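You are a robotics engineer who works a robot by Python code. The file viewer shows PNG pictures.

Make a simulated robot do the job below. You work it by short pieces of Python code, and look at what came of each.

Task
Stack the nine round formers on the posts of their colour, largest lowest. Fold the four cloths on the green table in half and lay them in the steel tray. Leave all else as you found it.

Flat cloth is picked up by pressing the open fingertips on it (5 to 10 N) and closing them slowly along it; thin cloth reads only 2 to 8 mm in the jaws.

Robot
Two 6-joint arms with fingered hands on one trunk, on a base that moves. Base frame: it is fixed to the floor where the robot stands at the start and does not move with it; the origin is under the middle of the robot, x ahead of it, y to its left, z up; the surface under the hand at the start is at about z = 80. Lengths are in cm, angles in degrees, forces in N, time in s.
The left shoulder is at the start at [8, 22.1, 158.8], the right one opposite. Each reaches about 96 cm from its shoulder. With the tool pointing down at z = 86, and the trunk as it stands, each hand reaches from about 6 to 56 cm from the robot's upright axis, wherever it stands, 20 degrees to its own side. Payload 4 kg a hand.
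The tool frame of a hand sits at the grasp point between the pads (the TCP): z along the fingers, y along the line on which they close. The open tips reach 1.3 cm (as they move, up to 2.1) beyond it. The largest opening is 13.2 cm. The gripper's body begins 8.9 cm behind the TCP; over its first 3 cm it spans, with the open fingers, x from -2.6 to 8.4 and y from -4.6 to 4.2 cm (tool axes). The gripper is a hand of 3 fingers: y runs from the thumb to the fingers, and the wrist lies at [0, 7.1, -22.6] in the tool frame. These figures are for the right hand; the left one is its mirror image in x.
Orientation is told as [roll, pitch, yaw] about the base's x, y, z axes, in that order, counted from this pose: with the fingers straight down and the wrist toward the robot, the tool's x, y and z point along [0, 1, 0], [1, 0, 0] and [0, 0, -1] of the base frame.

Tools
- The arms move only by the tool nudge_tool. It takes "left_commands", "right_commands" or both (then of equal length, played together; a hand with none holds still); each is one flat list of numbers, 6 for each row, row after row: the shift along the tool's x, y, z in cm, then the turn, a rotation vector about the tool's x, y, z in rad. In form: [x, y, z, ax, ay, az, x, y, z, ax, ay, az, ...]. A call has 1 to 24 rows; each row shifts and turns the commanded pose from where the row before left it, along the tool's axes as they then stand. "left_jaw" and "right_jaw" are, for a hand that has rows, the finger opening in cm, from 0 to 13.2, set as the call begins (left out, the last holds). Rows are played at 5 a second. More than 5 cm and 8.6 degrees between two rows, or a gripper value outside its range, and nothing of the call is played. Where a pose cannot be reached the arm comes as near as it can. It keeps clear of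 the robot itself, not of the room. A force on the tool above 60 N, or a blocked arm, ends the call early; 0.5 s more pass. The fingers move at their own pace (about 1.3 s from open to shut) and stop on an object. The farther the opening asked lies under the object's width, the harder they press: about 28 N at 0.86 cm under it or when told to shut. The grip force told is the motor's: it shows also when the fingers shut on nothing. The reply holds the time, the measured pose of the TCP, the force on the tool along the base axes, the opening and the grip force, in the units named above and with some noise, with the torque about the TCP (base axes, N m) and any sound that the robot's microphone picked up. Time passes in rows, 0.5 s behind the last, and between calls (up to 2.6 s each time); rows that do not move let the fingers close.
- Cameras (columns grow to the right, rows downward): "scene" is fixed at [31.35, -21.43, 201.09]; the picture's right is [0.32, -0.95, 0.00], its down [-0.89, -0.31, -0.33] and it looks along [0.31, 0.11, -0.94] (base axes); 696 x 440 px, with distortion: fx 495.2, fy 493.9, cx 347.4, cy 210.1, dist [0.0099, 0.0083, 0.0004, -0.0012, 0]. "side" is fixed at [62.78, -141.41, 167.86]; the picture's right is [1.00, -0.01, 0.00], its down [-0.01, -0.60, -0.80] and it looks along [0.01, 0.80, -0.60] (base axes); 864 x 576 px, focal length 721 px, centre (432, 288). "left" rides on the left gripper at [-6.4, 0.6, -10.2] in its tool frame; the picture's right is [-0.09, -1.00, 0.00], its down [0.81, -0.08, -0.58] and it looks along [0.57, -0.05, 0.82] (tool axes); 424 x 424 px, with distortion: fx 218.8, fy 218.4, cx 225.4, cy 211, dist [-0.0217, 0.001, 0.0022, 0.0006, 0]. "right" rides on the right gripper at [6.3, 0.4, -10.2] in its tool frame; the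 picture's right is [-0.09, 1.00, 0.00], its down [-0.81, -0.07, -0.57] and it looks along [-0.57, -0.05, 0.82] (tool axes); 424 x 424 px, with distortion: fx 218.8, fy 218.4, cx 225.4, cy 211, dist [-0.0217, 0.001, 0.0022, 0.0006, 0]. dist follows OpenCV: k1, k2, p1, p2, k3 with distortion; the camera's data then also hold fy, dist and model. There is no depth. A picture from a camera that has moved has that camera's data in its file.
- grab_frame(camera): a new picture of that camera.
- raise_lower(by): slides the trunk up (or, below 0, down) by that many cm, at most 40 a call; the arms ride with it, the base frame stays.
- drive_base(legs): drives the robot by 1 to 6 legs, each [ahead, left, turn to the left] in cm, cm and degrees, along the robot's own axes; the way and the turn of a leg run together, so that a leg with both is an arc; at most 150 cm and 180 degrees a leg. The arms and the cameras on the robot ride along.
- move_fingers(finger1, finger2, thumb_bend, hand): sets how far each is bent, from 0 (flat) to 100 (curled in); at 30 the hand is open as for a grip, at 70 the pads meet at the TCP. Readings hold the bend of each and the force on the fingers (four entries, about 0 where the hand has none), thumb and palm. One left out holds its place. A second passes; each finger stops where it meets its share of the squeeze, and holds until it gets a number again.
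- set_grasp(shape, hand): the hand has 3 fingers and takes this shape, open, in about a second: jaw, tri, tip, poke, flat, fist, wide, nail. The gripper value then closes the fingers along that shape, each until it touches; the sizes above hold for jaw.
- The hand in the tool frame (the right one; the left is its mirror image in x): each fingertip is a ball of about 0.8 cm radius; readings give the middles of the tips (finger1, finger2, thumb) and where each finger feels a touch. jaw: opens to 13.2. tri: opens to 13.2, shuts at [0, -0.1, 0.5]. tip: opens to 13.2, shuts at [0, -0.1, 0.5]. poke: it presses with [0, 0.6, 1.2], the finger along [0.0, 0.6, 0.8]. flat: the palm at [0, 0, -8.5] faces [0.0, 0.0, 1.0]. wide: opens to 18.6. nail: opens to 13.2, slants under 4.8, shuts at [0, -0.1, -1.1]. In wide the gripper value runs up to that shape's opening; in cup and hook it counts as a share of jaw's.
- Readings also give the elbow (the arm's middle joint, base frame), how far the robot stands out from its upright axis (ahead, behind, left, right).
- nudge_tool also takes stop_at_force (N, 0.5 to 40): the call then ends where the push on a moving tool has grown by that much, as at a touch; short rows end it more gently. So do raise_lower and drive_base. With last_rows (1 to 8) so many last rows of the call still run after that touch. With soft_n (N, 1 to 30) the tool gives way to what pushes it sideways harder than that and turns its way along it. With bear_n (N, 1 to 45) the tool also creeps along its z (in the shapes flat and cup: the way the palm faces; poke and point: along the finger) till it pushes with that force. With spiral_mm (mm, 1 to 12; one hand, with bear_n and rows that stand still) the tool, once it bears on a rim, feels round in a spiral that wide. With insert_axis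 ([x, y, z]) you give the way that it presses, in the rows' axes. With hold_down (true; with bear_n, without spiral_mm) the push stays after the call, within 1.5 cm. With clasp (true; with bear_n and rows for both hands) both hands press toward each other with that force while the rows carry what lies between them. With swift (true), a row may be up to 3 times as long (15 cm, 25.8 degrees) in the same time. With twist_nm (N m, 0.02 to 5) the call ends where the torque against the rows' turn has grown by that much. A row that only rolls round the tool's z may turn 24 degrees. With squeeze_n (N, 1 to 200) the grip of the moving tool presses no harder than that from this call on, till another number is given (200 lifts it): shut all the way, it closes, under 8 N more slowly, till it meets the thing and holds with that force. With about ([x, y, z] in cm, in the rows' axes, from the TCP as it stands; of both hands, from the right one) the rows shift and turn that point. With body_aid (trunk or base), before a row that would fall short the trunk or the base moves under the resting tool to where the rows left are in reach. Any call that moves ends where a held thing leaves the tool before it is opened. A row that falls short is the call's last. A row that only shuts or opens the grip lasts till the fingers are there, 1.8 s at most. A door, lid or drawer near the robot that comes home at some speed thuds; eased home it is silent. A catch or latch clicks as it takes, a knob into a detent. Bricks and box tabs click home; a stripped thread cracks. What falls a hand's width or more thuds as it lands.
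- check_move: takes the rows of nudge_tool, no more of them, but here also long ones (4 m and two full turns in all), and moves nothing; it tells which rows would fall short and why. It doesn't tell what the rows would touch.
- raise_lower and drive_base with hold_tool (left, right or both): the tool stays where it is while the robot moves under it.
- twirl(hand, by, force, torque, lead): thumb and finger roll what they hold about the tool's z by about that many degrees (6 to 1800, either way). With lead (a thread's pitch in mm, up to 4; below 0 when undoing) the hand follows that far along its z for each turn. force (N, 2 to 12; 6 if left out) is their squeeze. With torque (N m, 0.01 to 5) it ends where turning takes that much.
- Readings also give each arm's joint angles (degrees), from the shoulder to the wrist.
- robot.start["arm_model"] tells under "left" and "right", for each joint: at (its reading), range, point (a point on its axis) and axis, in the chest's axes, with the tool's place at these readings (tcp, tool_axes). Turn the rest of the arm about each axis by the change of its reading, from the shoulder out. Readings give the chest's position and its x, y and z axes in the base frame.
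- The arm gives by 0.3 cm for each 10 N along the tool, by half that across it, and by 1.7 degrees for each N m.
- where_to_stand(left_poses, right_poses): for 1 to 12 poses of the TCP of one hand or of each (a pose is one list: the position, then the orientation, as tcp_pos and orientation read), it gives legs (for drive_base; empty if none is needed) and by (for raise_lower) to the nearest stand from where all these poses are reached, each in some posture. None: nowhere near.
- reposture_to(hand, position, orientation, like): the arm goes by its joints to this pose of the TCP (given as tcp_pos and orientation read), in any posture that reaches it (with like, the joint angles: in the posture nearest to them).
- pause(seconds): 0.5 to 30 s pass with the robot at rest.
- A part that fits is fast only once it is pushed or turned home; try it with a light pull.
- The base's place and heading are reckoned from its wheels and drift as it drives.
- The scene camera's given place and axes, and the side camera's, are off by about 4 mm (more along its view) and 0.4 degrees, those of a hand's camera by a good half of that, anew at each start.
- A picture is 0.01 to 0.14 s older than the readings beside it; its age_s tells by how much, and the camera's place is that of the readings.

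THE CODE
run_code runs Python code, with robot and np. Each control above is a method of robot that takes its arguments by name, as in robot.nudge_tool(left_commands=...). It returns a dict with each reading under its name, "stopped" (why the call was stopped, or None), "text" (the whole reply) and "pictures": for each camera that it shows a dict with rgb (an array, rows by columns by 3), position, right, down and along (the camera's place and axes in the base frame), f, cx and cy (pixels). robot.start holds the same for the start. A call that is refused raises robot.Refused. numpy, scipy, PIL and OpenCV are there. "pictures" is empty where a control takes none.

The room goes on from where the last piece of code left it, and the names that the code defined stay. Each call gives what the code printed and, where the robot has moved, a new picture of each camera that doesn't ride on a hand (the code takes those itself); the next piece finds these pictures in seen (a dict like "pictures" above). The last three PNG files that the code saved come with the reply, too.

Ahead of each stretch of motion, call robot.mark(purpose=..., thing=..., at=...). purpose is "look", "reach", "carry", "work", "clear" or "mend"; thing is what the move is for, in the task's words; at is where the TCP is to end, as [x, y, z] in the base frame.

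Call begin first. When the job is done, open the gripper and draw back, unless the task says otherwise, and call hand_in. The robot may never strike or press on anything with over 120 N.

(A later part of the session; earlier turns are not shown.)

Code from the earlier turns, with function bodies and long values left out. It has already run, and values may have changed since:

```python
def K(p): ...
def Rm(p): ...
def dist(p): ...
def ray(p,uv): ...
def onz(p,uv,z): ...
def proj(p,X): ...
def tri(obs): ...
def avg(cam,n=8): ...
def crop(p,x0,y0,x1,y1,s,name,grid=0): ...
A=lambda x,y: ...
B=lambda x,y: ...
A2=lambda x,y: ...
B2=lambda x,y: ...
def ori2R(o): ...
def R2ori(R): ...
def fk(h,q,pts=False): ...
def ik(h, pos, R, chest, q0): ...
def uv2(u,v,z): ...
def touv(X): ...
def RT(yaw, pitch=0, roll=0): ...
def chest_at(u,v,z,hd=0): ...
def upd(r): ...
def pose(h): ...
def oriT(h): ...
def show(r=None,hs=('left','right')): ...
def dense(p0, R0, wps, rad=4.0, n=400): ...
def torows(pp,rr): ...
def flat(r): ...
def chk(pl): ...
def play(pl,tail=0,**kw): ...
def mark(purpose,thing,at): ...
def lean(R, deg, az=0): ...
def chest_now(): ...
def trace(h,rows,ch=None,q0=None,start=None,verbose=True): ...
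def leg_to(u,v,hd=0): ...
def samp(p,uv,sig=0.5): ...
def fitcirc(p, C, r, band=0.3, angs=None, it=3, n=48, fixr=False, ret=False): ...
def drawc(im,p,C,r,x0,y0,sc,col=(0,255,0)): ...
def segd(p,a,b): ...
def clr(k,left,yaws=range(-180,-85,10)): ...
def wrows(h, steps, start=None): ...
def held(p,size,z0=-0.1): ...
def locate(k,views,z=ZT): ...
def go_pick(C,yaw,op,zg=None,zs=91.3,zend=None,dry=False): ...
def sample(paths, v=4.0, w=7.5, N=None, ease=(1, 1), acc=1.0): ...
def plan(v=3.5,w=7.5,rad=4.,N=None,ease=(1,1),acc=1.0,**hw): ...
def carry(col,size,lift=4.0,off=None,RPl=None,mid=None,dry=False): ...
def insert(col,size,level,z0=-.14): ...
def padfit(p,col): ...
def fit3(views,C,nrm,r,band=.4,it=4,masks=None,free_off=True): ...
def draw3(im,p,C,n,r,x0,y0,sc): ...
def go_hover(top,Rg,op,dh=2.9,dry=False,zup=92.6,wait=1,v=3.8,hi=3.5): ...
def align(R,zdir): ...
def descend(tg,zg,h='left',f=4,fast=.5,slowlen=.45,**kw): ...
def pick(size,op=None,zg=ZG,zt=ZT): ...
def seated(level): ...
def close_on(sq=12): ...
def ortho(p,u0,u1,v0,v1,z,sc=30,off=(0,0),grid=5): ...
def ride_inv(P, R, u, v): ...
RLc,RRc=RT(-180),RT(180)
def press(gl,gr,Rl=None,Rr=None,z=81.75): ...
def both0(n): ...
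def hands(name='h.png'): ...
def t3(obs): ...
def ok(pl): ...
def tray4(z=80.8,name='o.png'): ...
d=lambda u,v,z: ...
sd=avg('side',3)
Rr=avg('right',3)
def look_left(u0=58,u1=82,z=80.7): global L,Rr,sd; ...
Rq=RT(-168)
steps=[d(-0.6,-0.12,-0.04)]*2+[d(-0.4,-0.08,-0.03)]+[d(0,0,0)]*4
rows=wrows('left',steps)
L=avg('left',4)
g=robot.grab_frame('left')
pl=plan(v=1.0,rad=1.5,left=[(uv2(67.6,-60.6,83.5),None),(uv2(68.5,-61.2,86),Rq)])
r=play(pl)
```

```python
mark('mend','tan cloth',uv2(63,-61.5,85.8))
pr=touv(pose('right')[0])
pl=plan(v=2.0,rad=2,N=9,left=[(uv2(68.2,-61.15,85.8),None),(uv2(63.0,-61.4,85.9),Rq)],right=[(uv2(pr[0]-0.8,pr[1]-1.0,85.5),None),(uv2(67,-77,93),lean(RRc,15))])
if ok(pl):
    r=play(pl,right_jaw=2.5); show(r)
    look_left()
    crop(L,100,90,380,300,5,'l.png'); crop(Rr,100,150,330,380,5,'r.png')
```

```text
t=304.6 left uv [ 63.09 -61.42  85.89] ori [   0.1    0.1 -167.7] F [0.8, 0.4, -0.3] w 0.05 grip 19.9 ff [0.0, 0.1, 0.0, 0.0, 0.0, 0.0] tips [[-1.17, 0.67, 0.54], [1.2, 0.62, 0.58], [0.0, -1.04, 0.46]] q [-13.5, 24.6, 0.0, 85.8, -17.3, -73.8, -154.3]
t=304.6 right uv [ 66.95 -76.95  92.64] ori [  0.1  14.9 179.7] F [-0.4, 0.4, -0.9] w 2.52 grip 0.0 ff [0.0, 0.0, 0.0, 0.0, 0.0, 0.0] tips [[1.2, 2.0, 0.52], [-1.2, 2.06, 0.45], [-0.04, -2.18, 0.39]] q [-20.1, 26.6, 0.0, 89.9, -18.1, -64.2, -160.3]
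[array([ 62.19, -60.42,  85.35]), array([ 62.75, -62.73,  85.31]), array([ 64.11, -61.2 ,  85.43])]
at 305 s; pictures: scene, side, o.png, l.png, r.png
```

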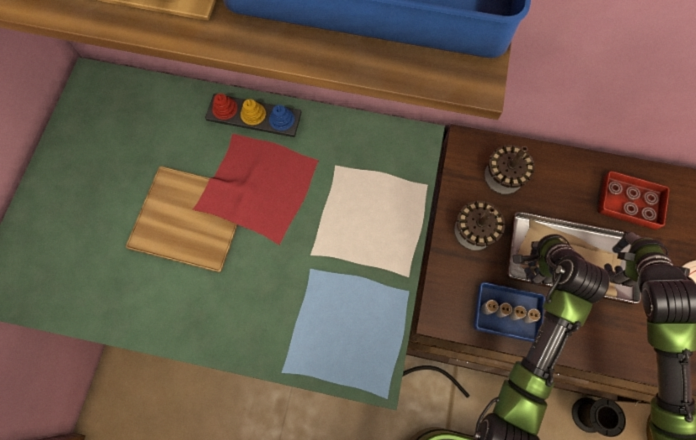

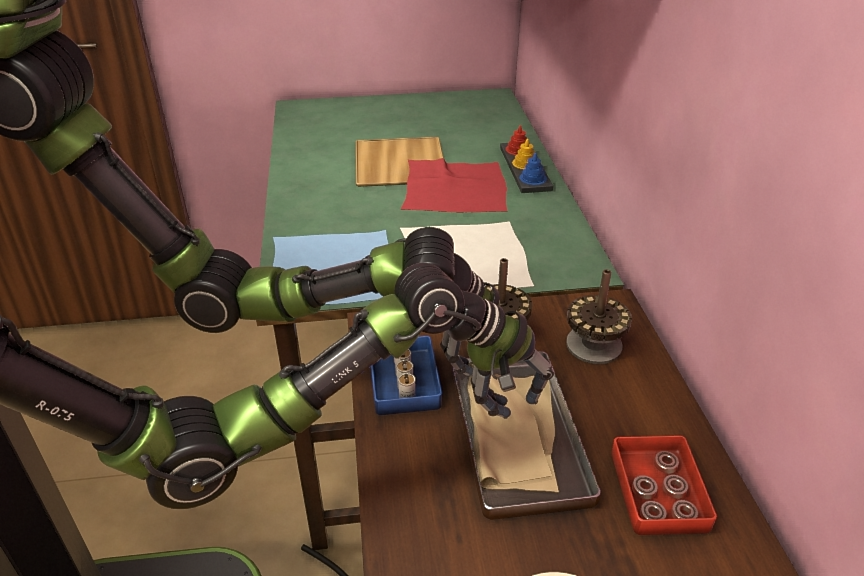

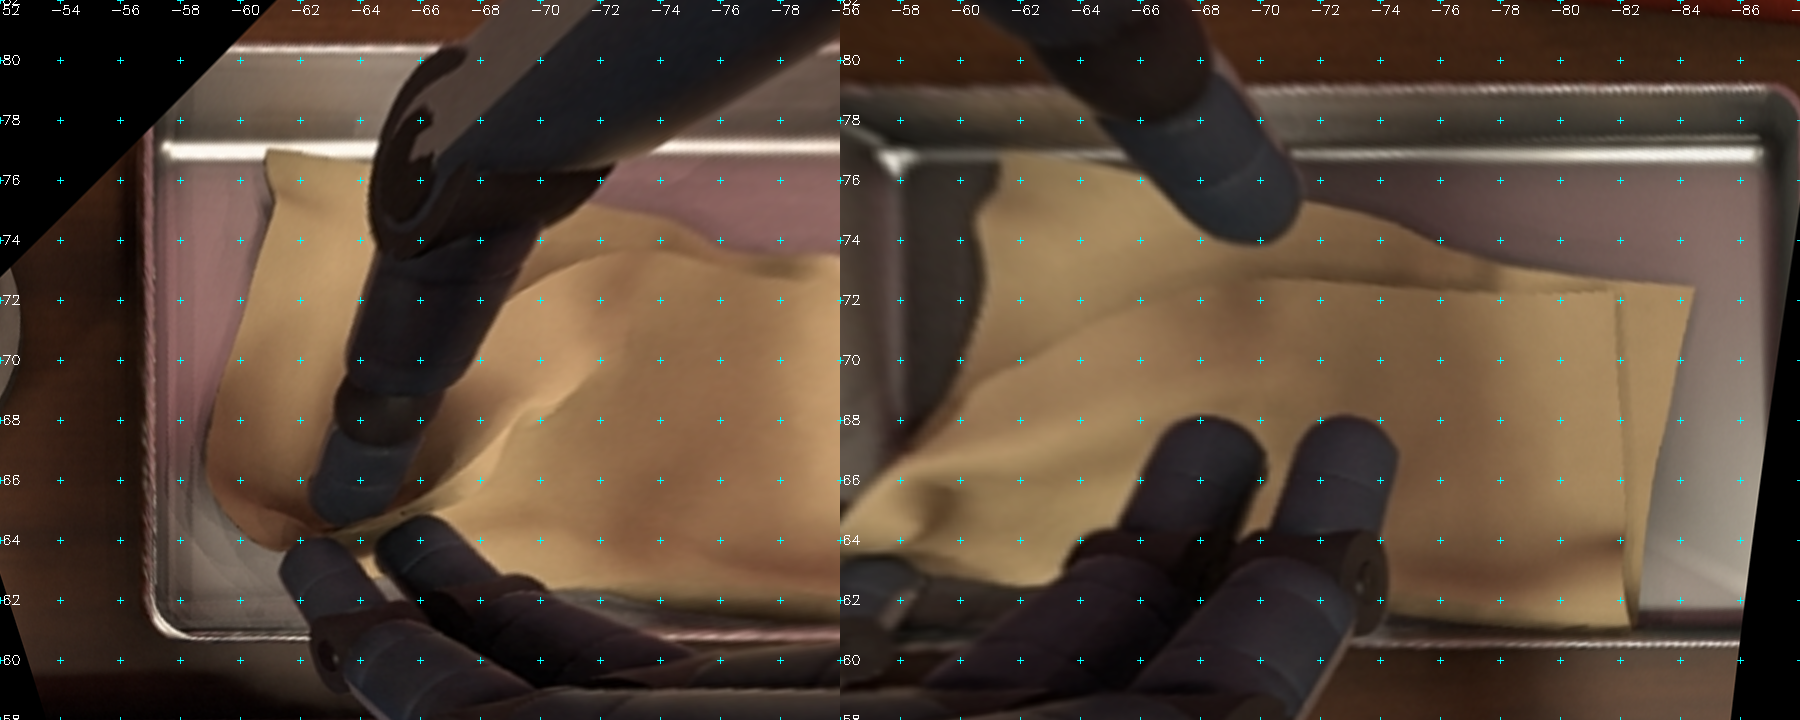

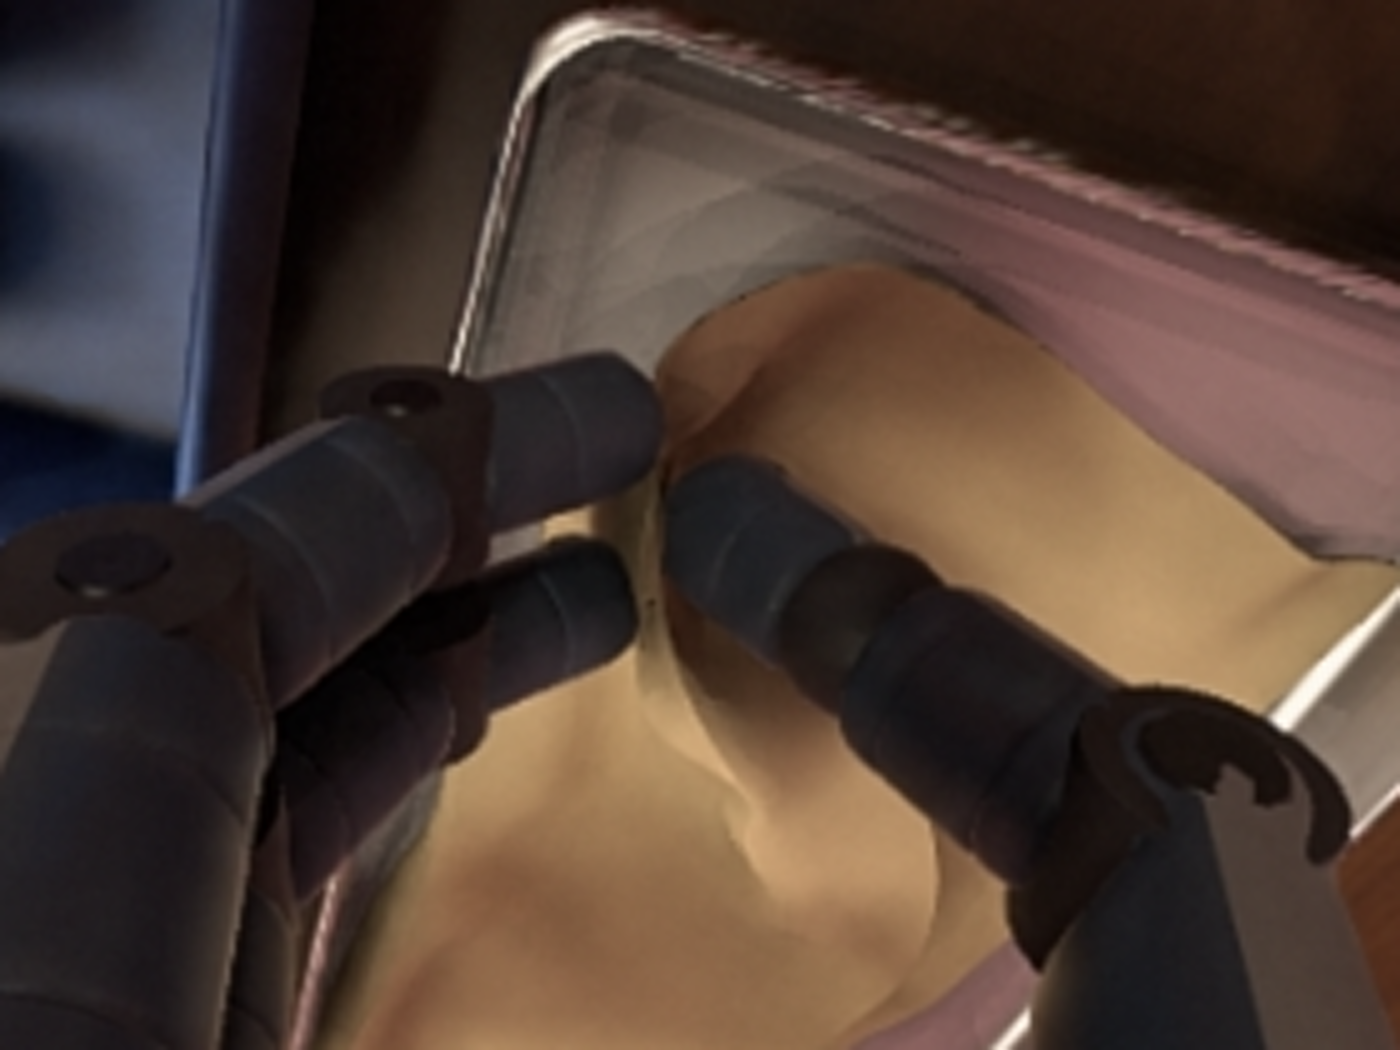

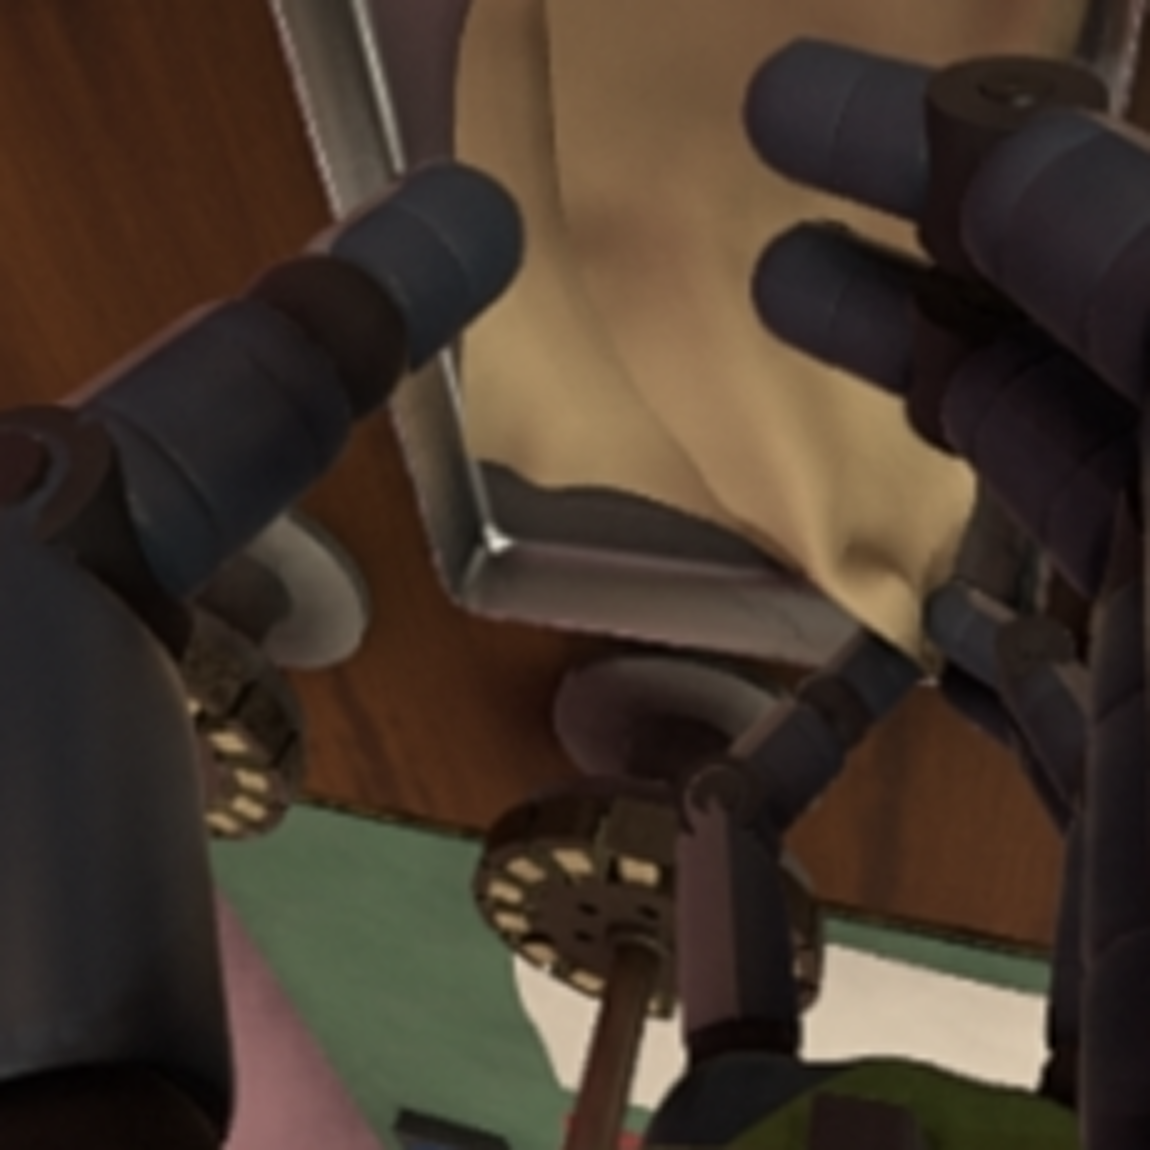

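```python
mark('work','tan cloth',uv2(71,-61.2,83.4))
pl=plan(v=1.1,rad=1.2,left=[(uv2(60.4,-61.6,86.3),None),(uv2(65,-61.6,87.2),None),(uv2(70.3,-61.3,85.0),None),(uv2(71.0,-61.2,83.4),Rq)])
print(len(pl['left']))
if ok(pl):
    r=play(pl); show(r,('left',))
    look_left()
    crop(L,60,90,380,300,5,'l.png'); crop(Rr,60,150,330,380,5,'r.png')
```

```text
14
t=307.8 left uv [ 70.99 -61.22  83.42] ori [   0.    -0.1 -168.2] F [-0.1, -0.1, 0.2] w 0.05 grip 19.9 ff [0.1, 0.0, 0.1, 0.0, 0.0, 0.0] tips [[-1.17, 0.67, 0.54], [1.2, 0.62, 0.58], [0.0, -1.04, 0.46]] q [-11.4, 37.3, 0.0, 60.6, -17.1, -61.4, -153.0]
[array([ 70.1 , -60.21,  82.88]), array([ 70.63, -62.52,  82.84]), array([ 72.01, -61.01,  82.96])]
at 308 s; pictures: scene, side, o.png, l.png, r.png
```

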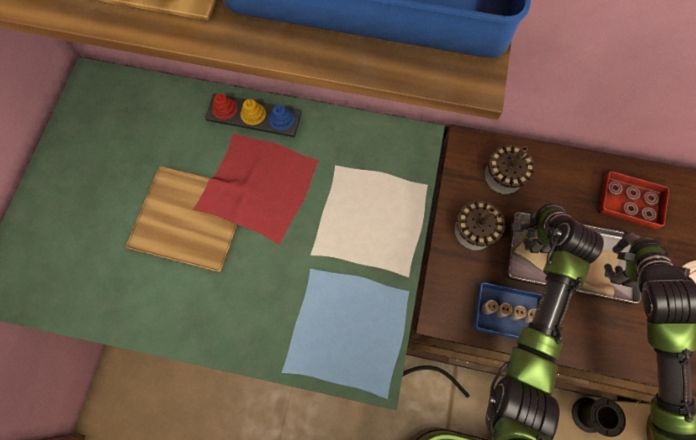

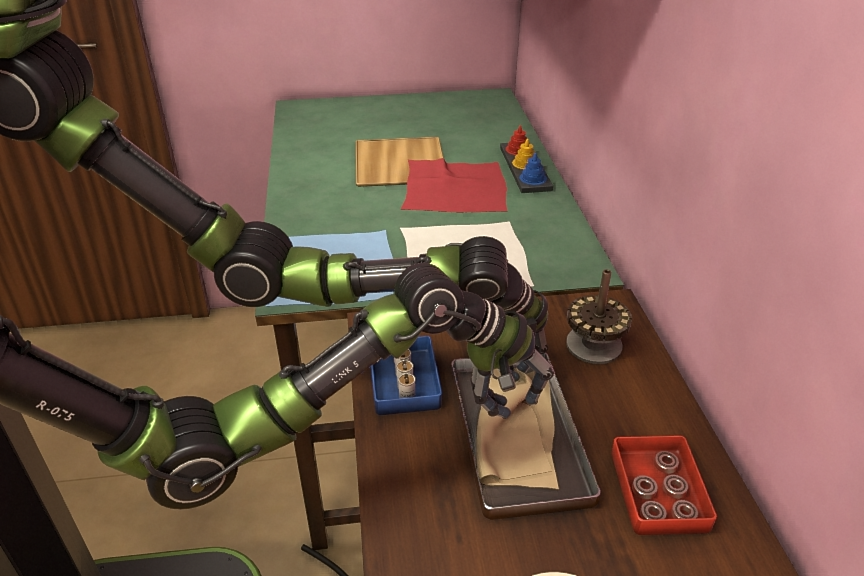

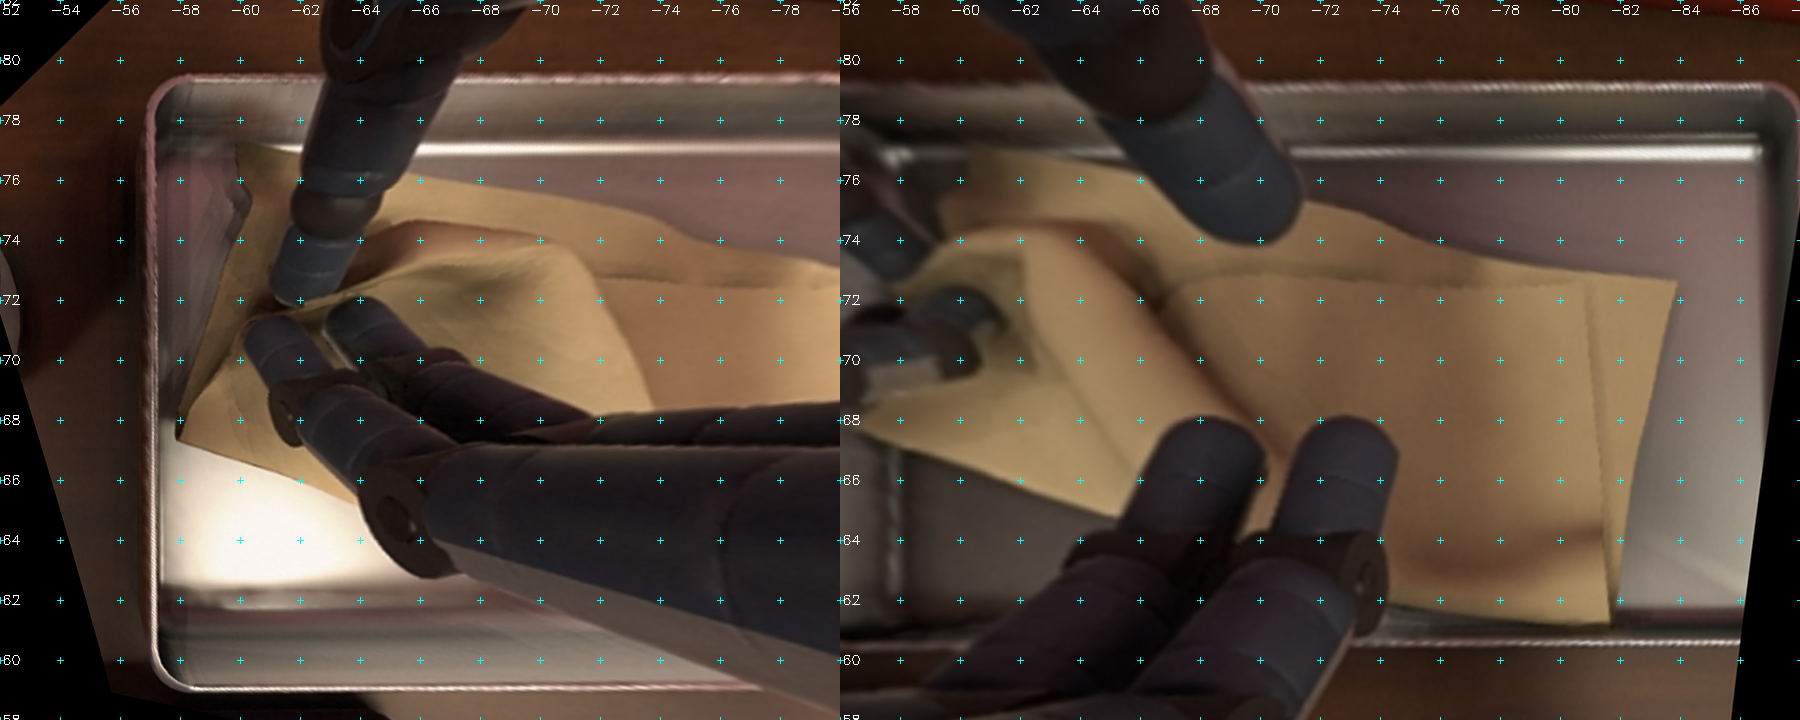

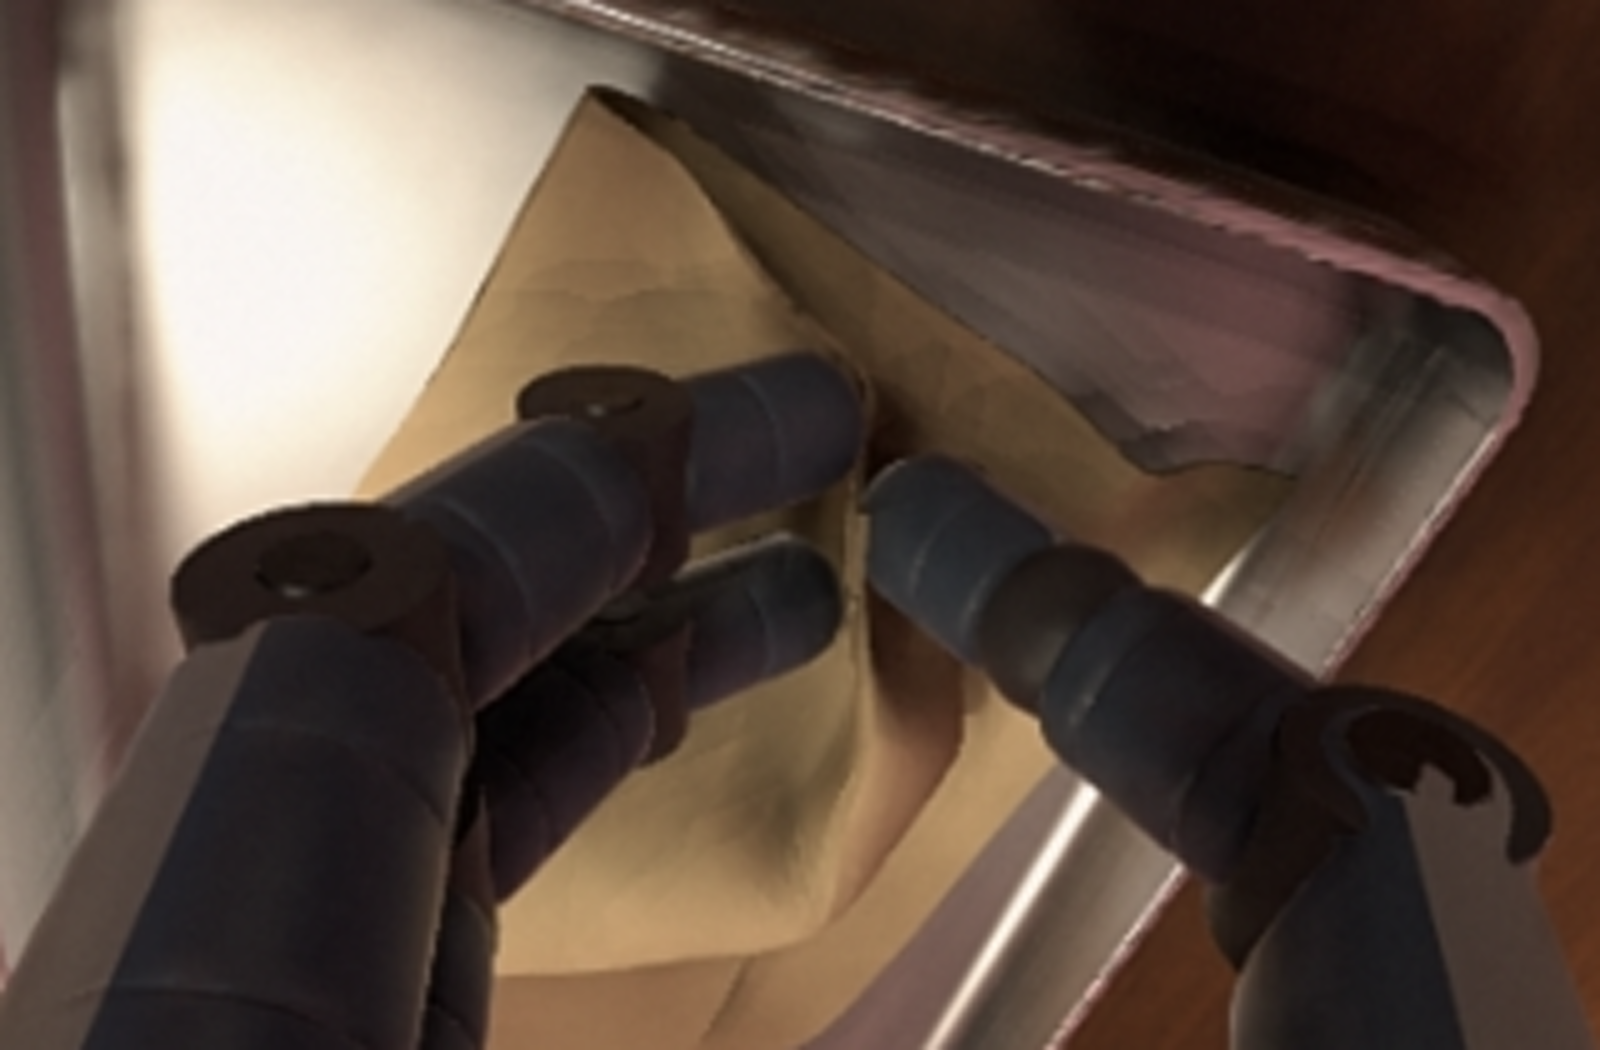

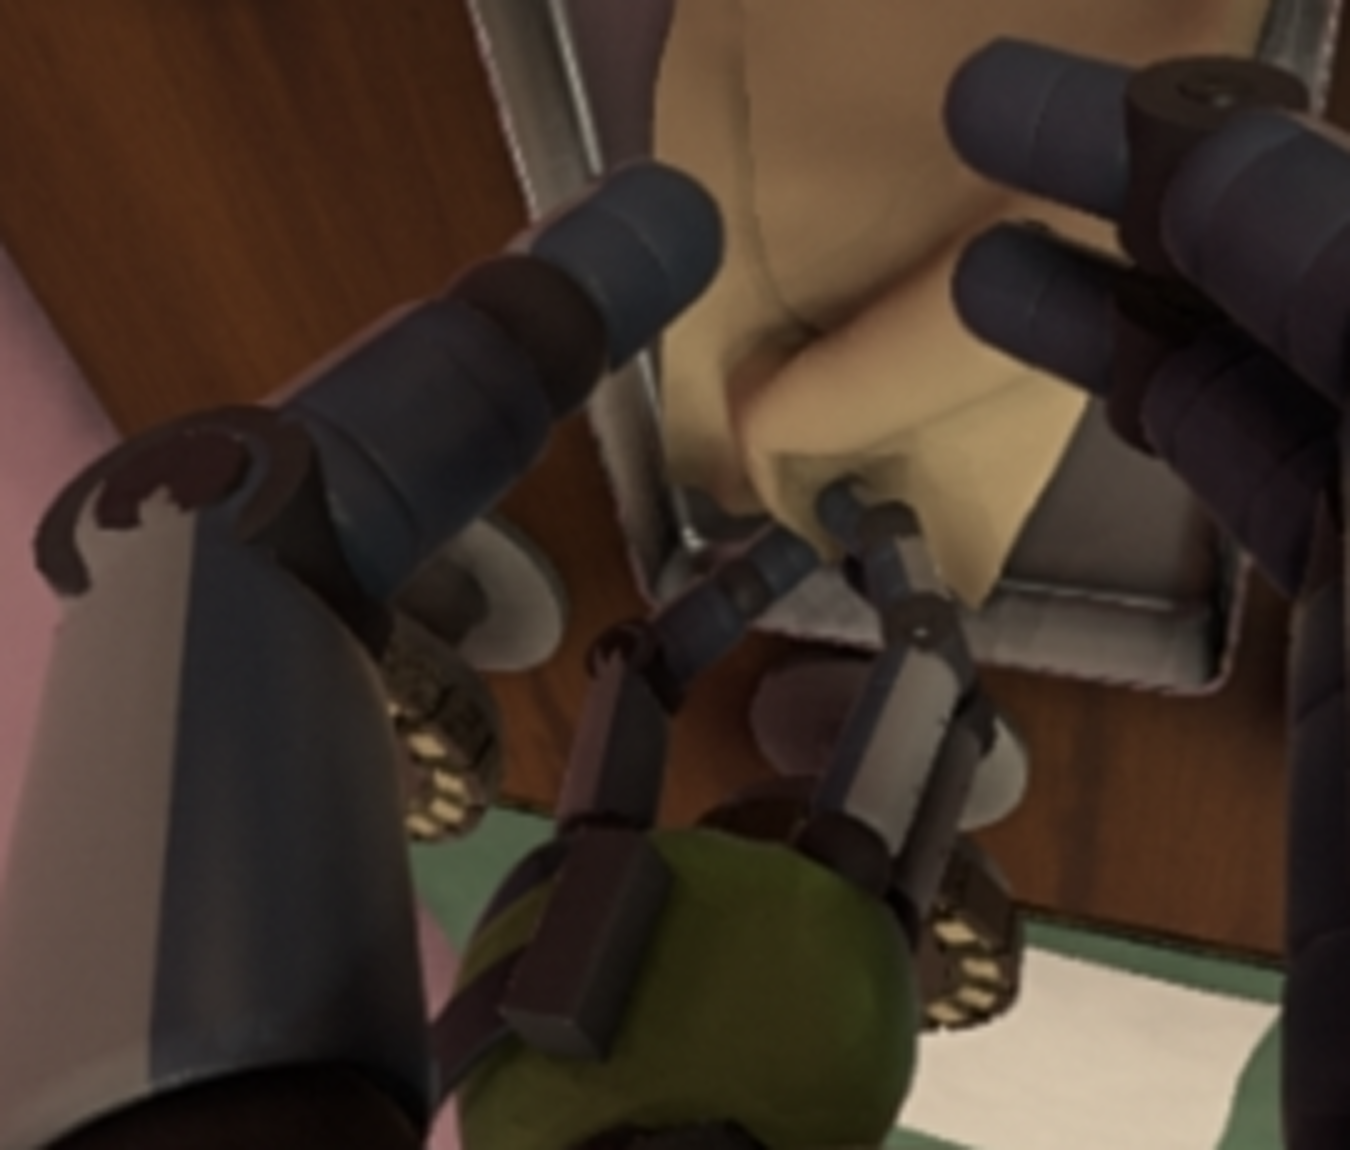

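```python
mark('clear','tan cloth',uv2(70.5,-61,89))
pl=plan(N=3,left=[(uv2(71.5,-60.0,83.7),Rq)])
r=play(pl)
pl=plan(v=1.8,left=[(uv2(71.3,-60.2,86),None),(uv2(69.5,-62,90),lean(RT(-172),12))])
pl['left']=np.vstack([np.zeros((4,6)),np.array(pl['left']).reshape(-1,6)])
r=play(pl,left_jaw=5.5); show(r,('left',))
look_left(); sc=avg('scene',3); tray4(80.8,'o.png')
crop(sd,440,340,620,520,5,'sd.png')
```

```text
t=312.0 left uv [ 69.49 -61.94  90.04] ori [   1.9   12.1 -171.6] F [0.4, 0.0, -0.8] w 5.54 grip 0.0 ff [0.0, 0.0, 0.1, 0.0, 0.0, 0.0] tips [[-1.2, 3.48, 0.54], [1.23, 3.57, 0.5], [-0.02, -3.63, 0.45]] q [-13.0, 28.1, 0.0, 84.0, -17.8, -62.6, -156.7]
[array([ 66.07, -61.25,  88.74]), array([ 66.31, -63.67,  88.84]), array([ 73.09, -61.4 ,  90.36])]
at 312 s; pictures: scene, side, l.png, o.png, sd.png
```

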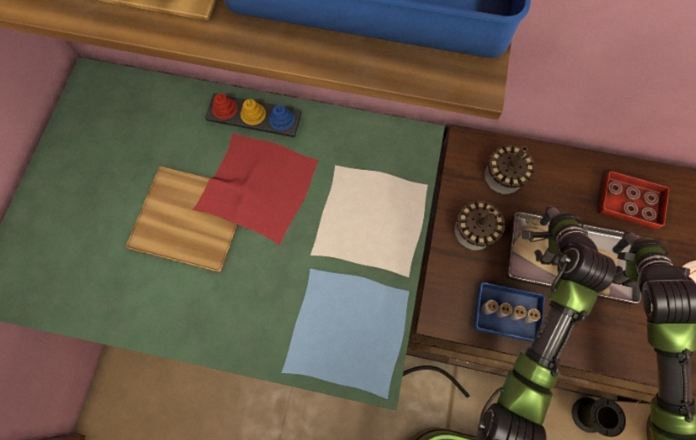

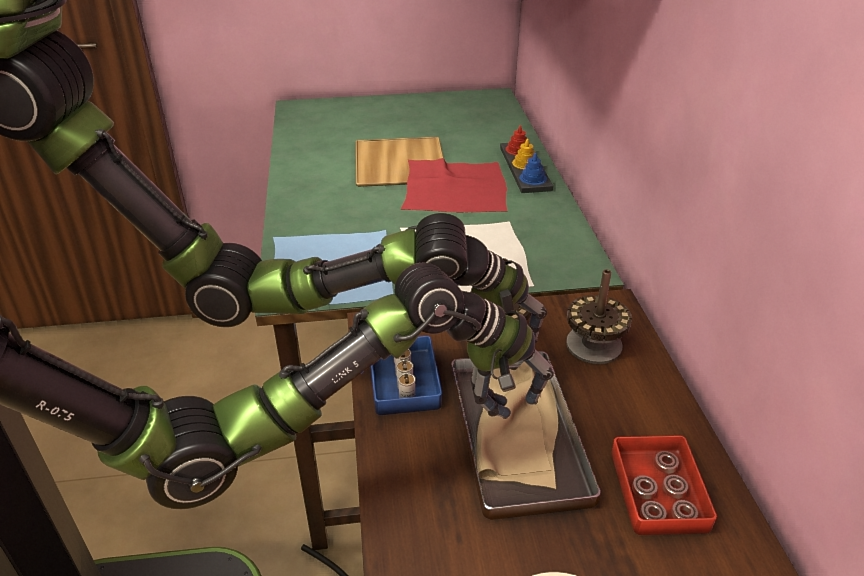

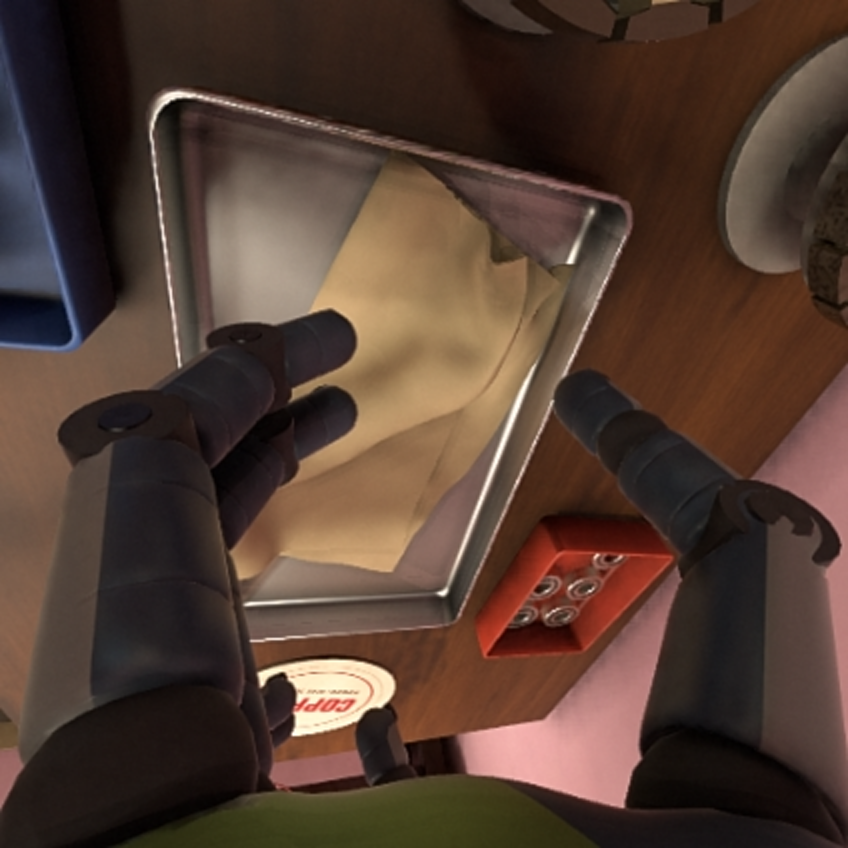

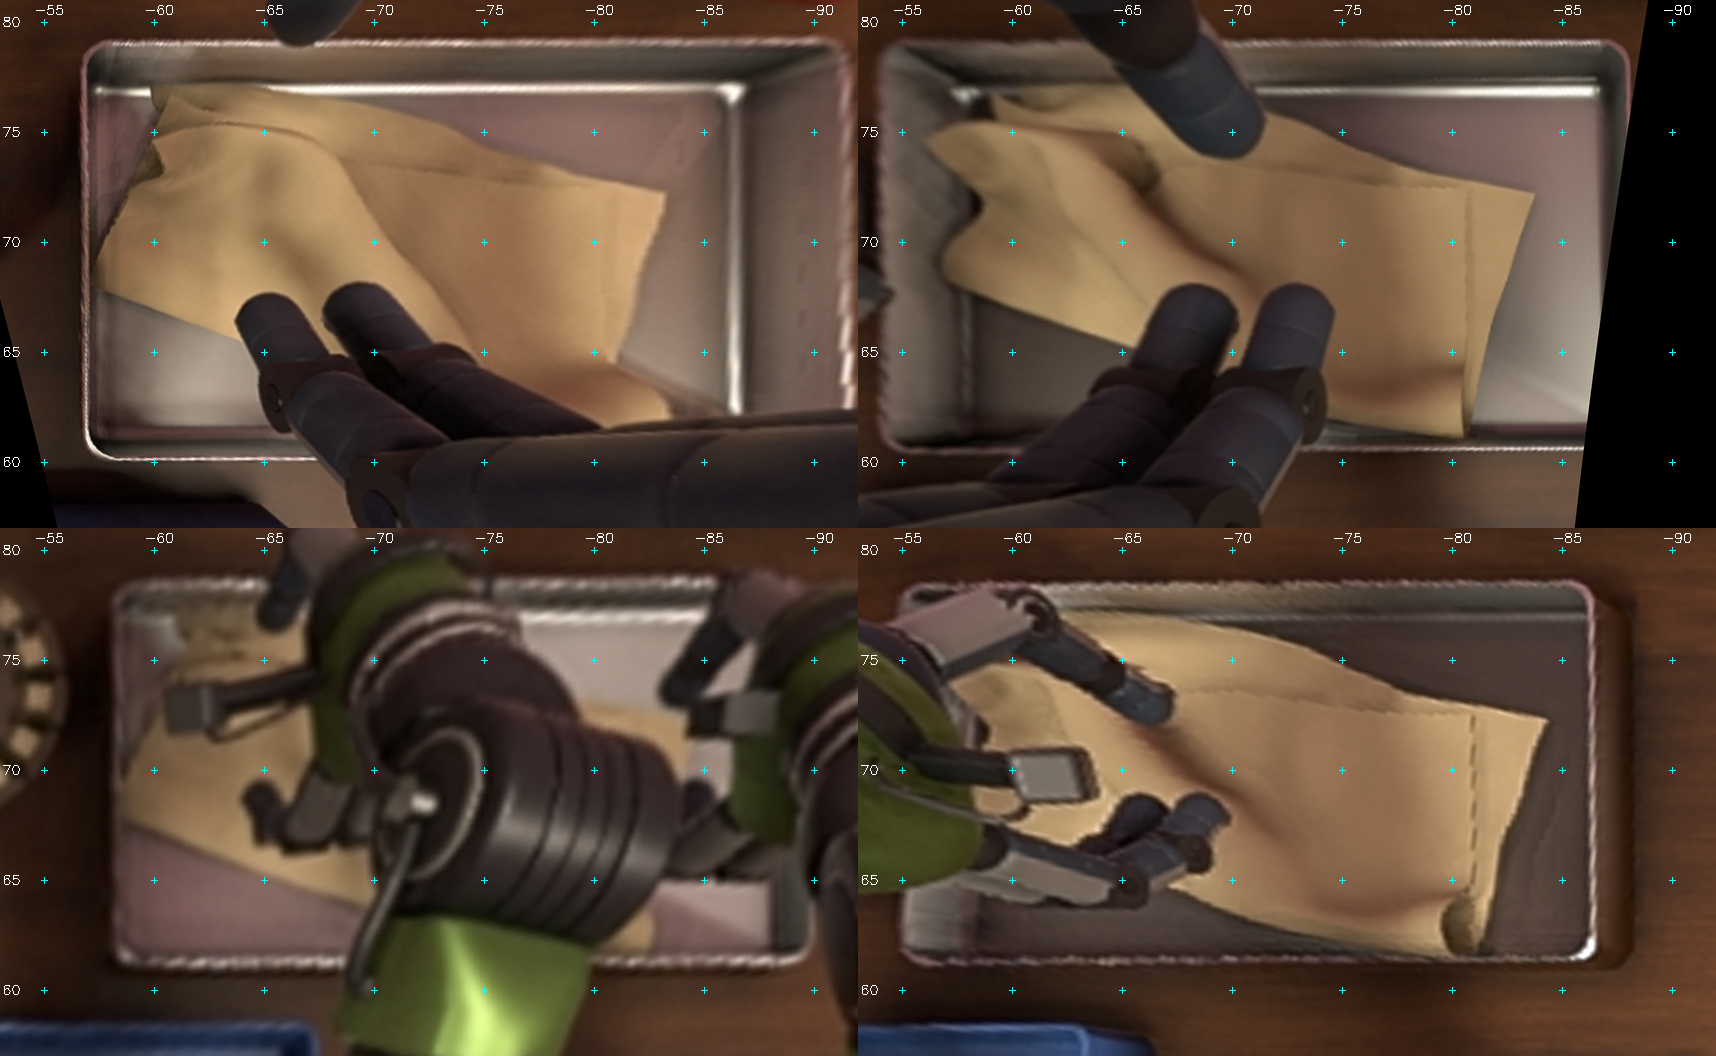

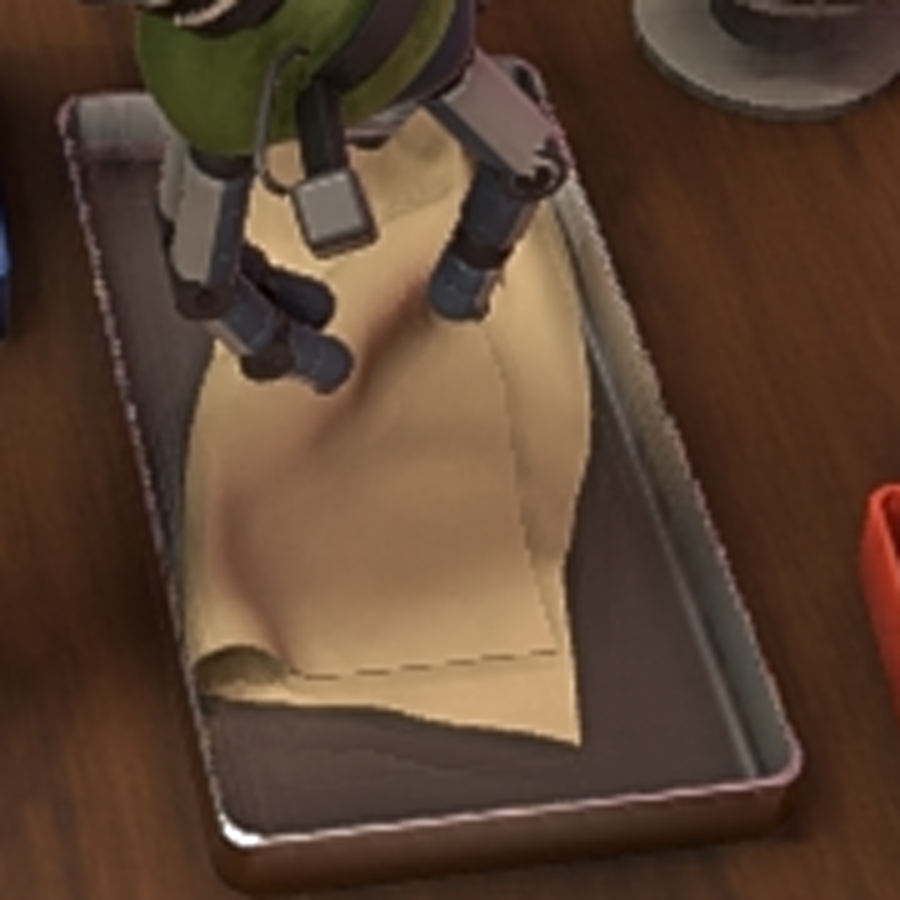

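```python
mark('mend','tan cloth',uv2(71.6,-79.6,81.9))
Ra=RT(165); Rb=RT(179)
pl=plan(v=2.0,rad=2,right=[(uv2(67.4,-76.2,85),Ra),(uv2(67.4,-76.2,82.5),Ra)])
assert ok(pl)
r=play(pl); show(r,('right',))
pl=plan(v=0.8,rad=0.3,right=[(uv2(67.4,-76.2,81.85),Ra),(uv2(71.6,-79.6,81.85),Rb),(uv2(71.5,-79.6,83.0),Rb),(uv2(69,-79.8,86.5),Rb)])
print(len(pl['right']))
assert ok(pl)
r=play(pl); show(r,('right',))
L=avg('left',3); Rr=avg('right',3); sd=avg('side',3); sc=avg('scene',3); tray4(80.8,'o.png')
crop(sd,440,340,620,520,5,'sd.png')
```

```text
t=313.9 right uv [ 67.37 -76.2   82.54] ori [  0.1  -0.2 165.2] F [-1.0, 0.2, -0.5] w 2.52 grip 0.0 ff [0.1, 0.1, 0.0, 0.1, 0.1, 0.0] tips [[1.2, 2.0, 0.52], [-1.2, 2.06, 0.45], [-0.04, -2.18, 0.39]] q [-20.3, 35.5, 0.0, 62.4, -23.7, -65.1, -141.7]
15
t=317.5 right uv [ 69.02 -79.82  86.51] ori [ -0.2   0.1 179. ] F [0.0, 0.3, -1.2] w 2.52 grip 0.1 ff [0.1, 0.0, 0.1, 0.0, 0.0, 0.0] tips [[1.2, 2.0, 0.52], [-1.21, 2.14, 0.52], [-0.04, -2.18, 0.39]] q [-14.9, 35.4, 0.0, 69.0, -10.8, -65.6, -163.5]
at 317 s; pictures: scene, side, o.png, sd.png
```

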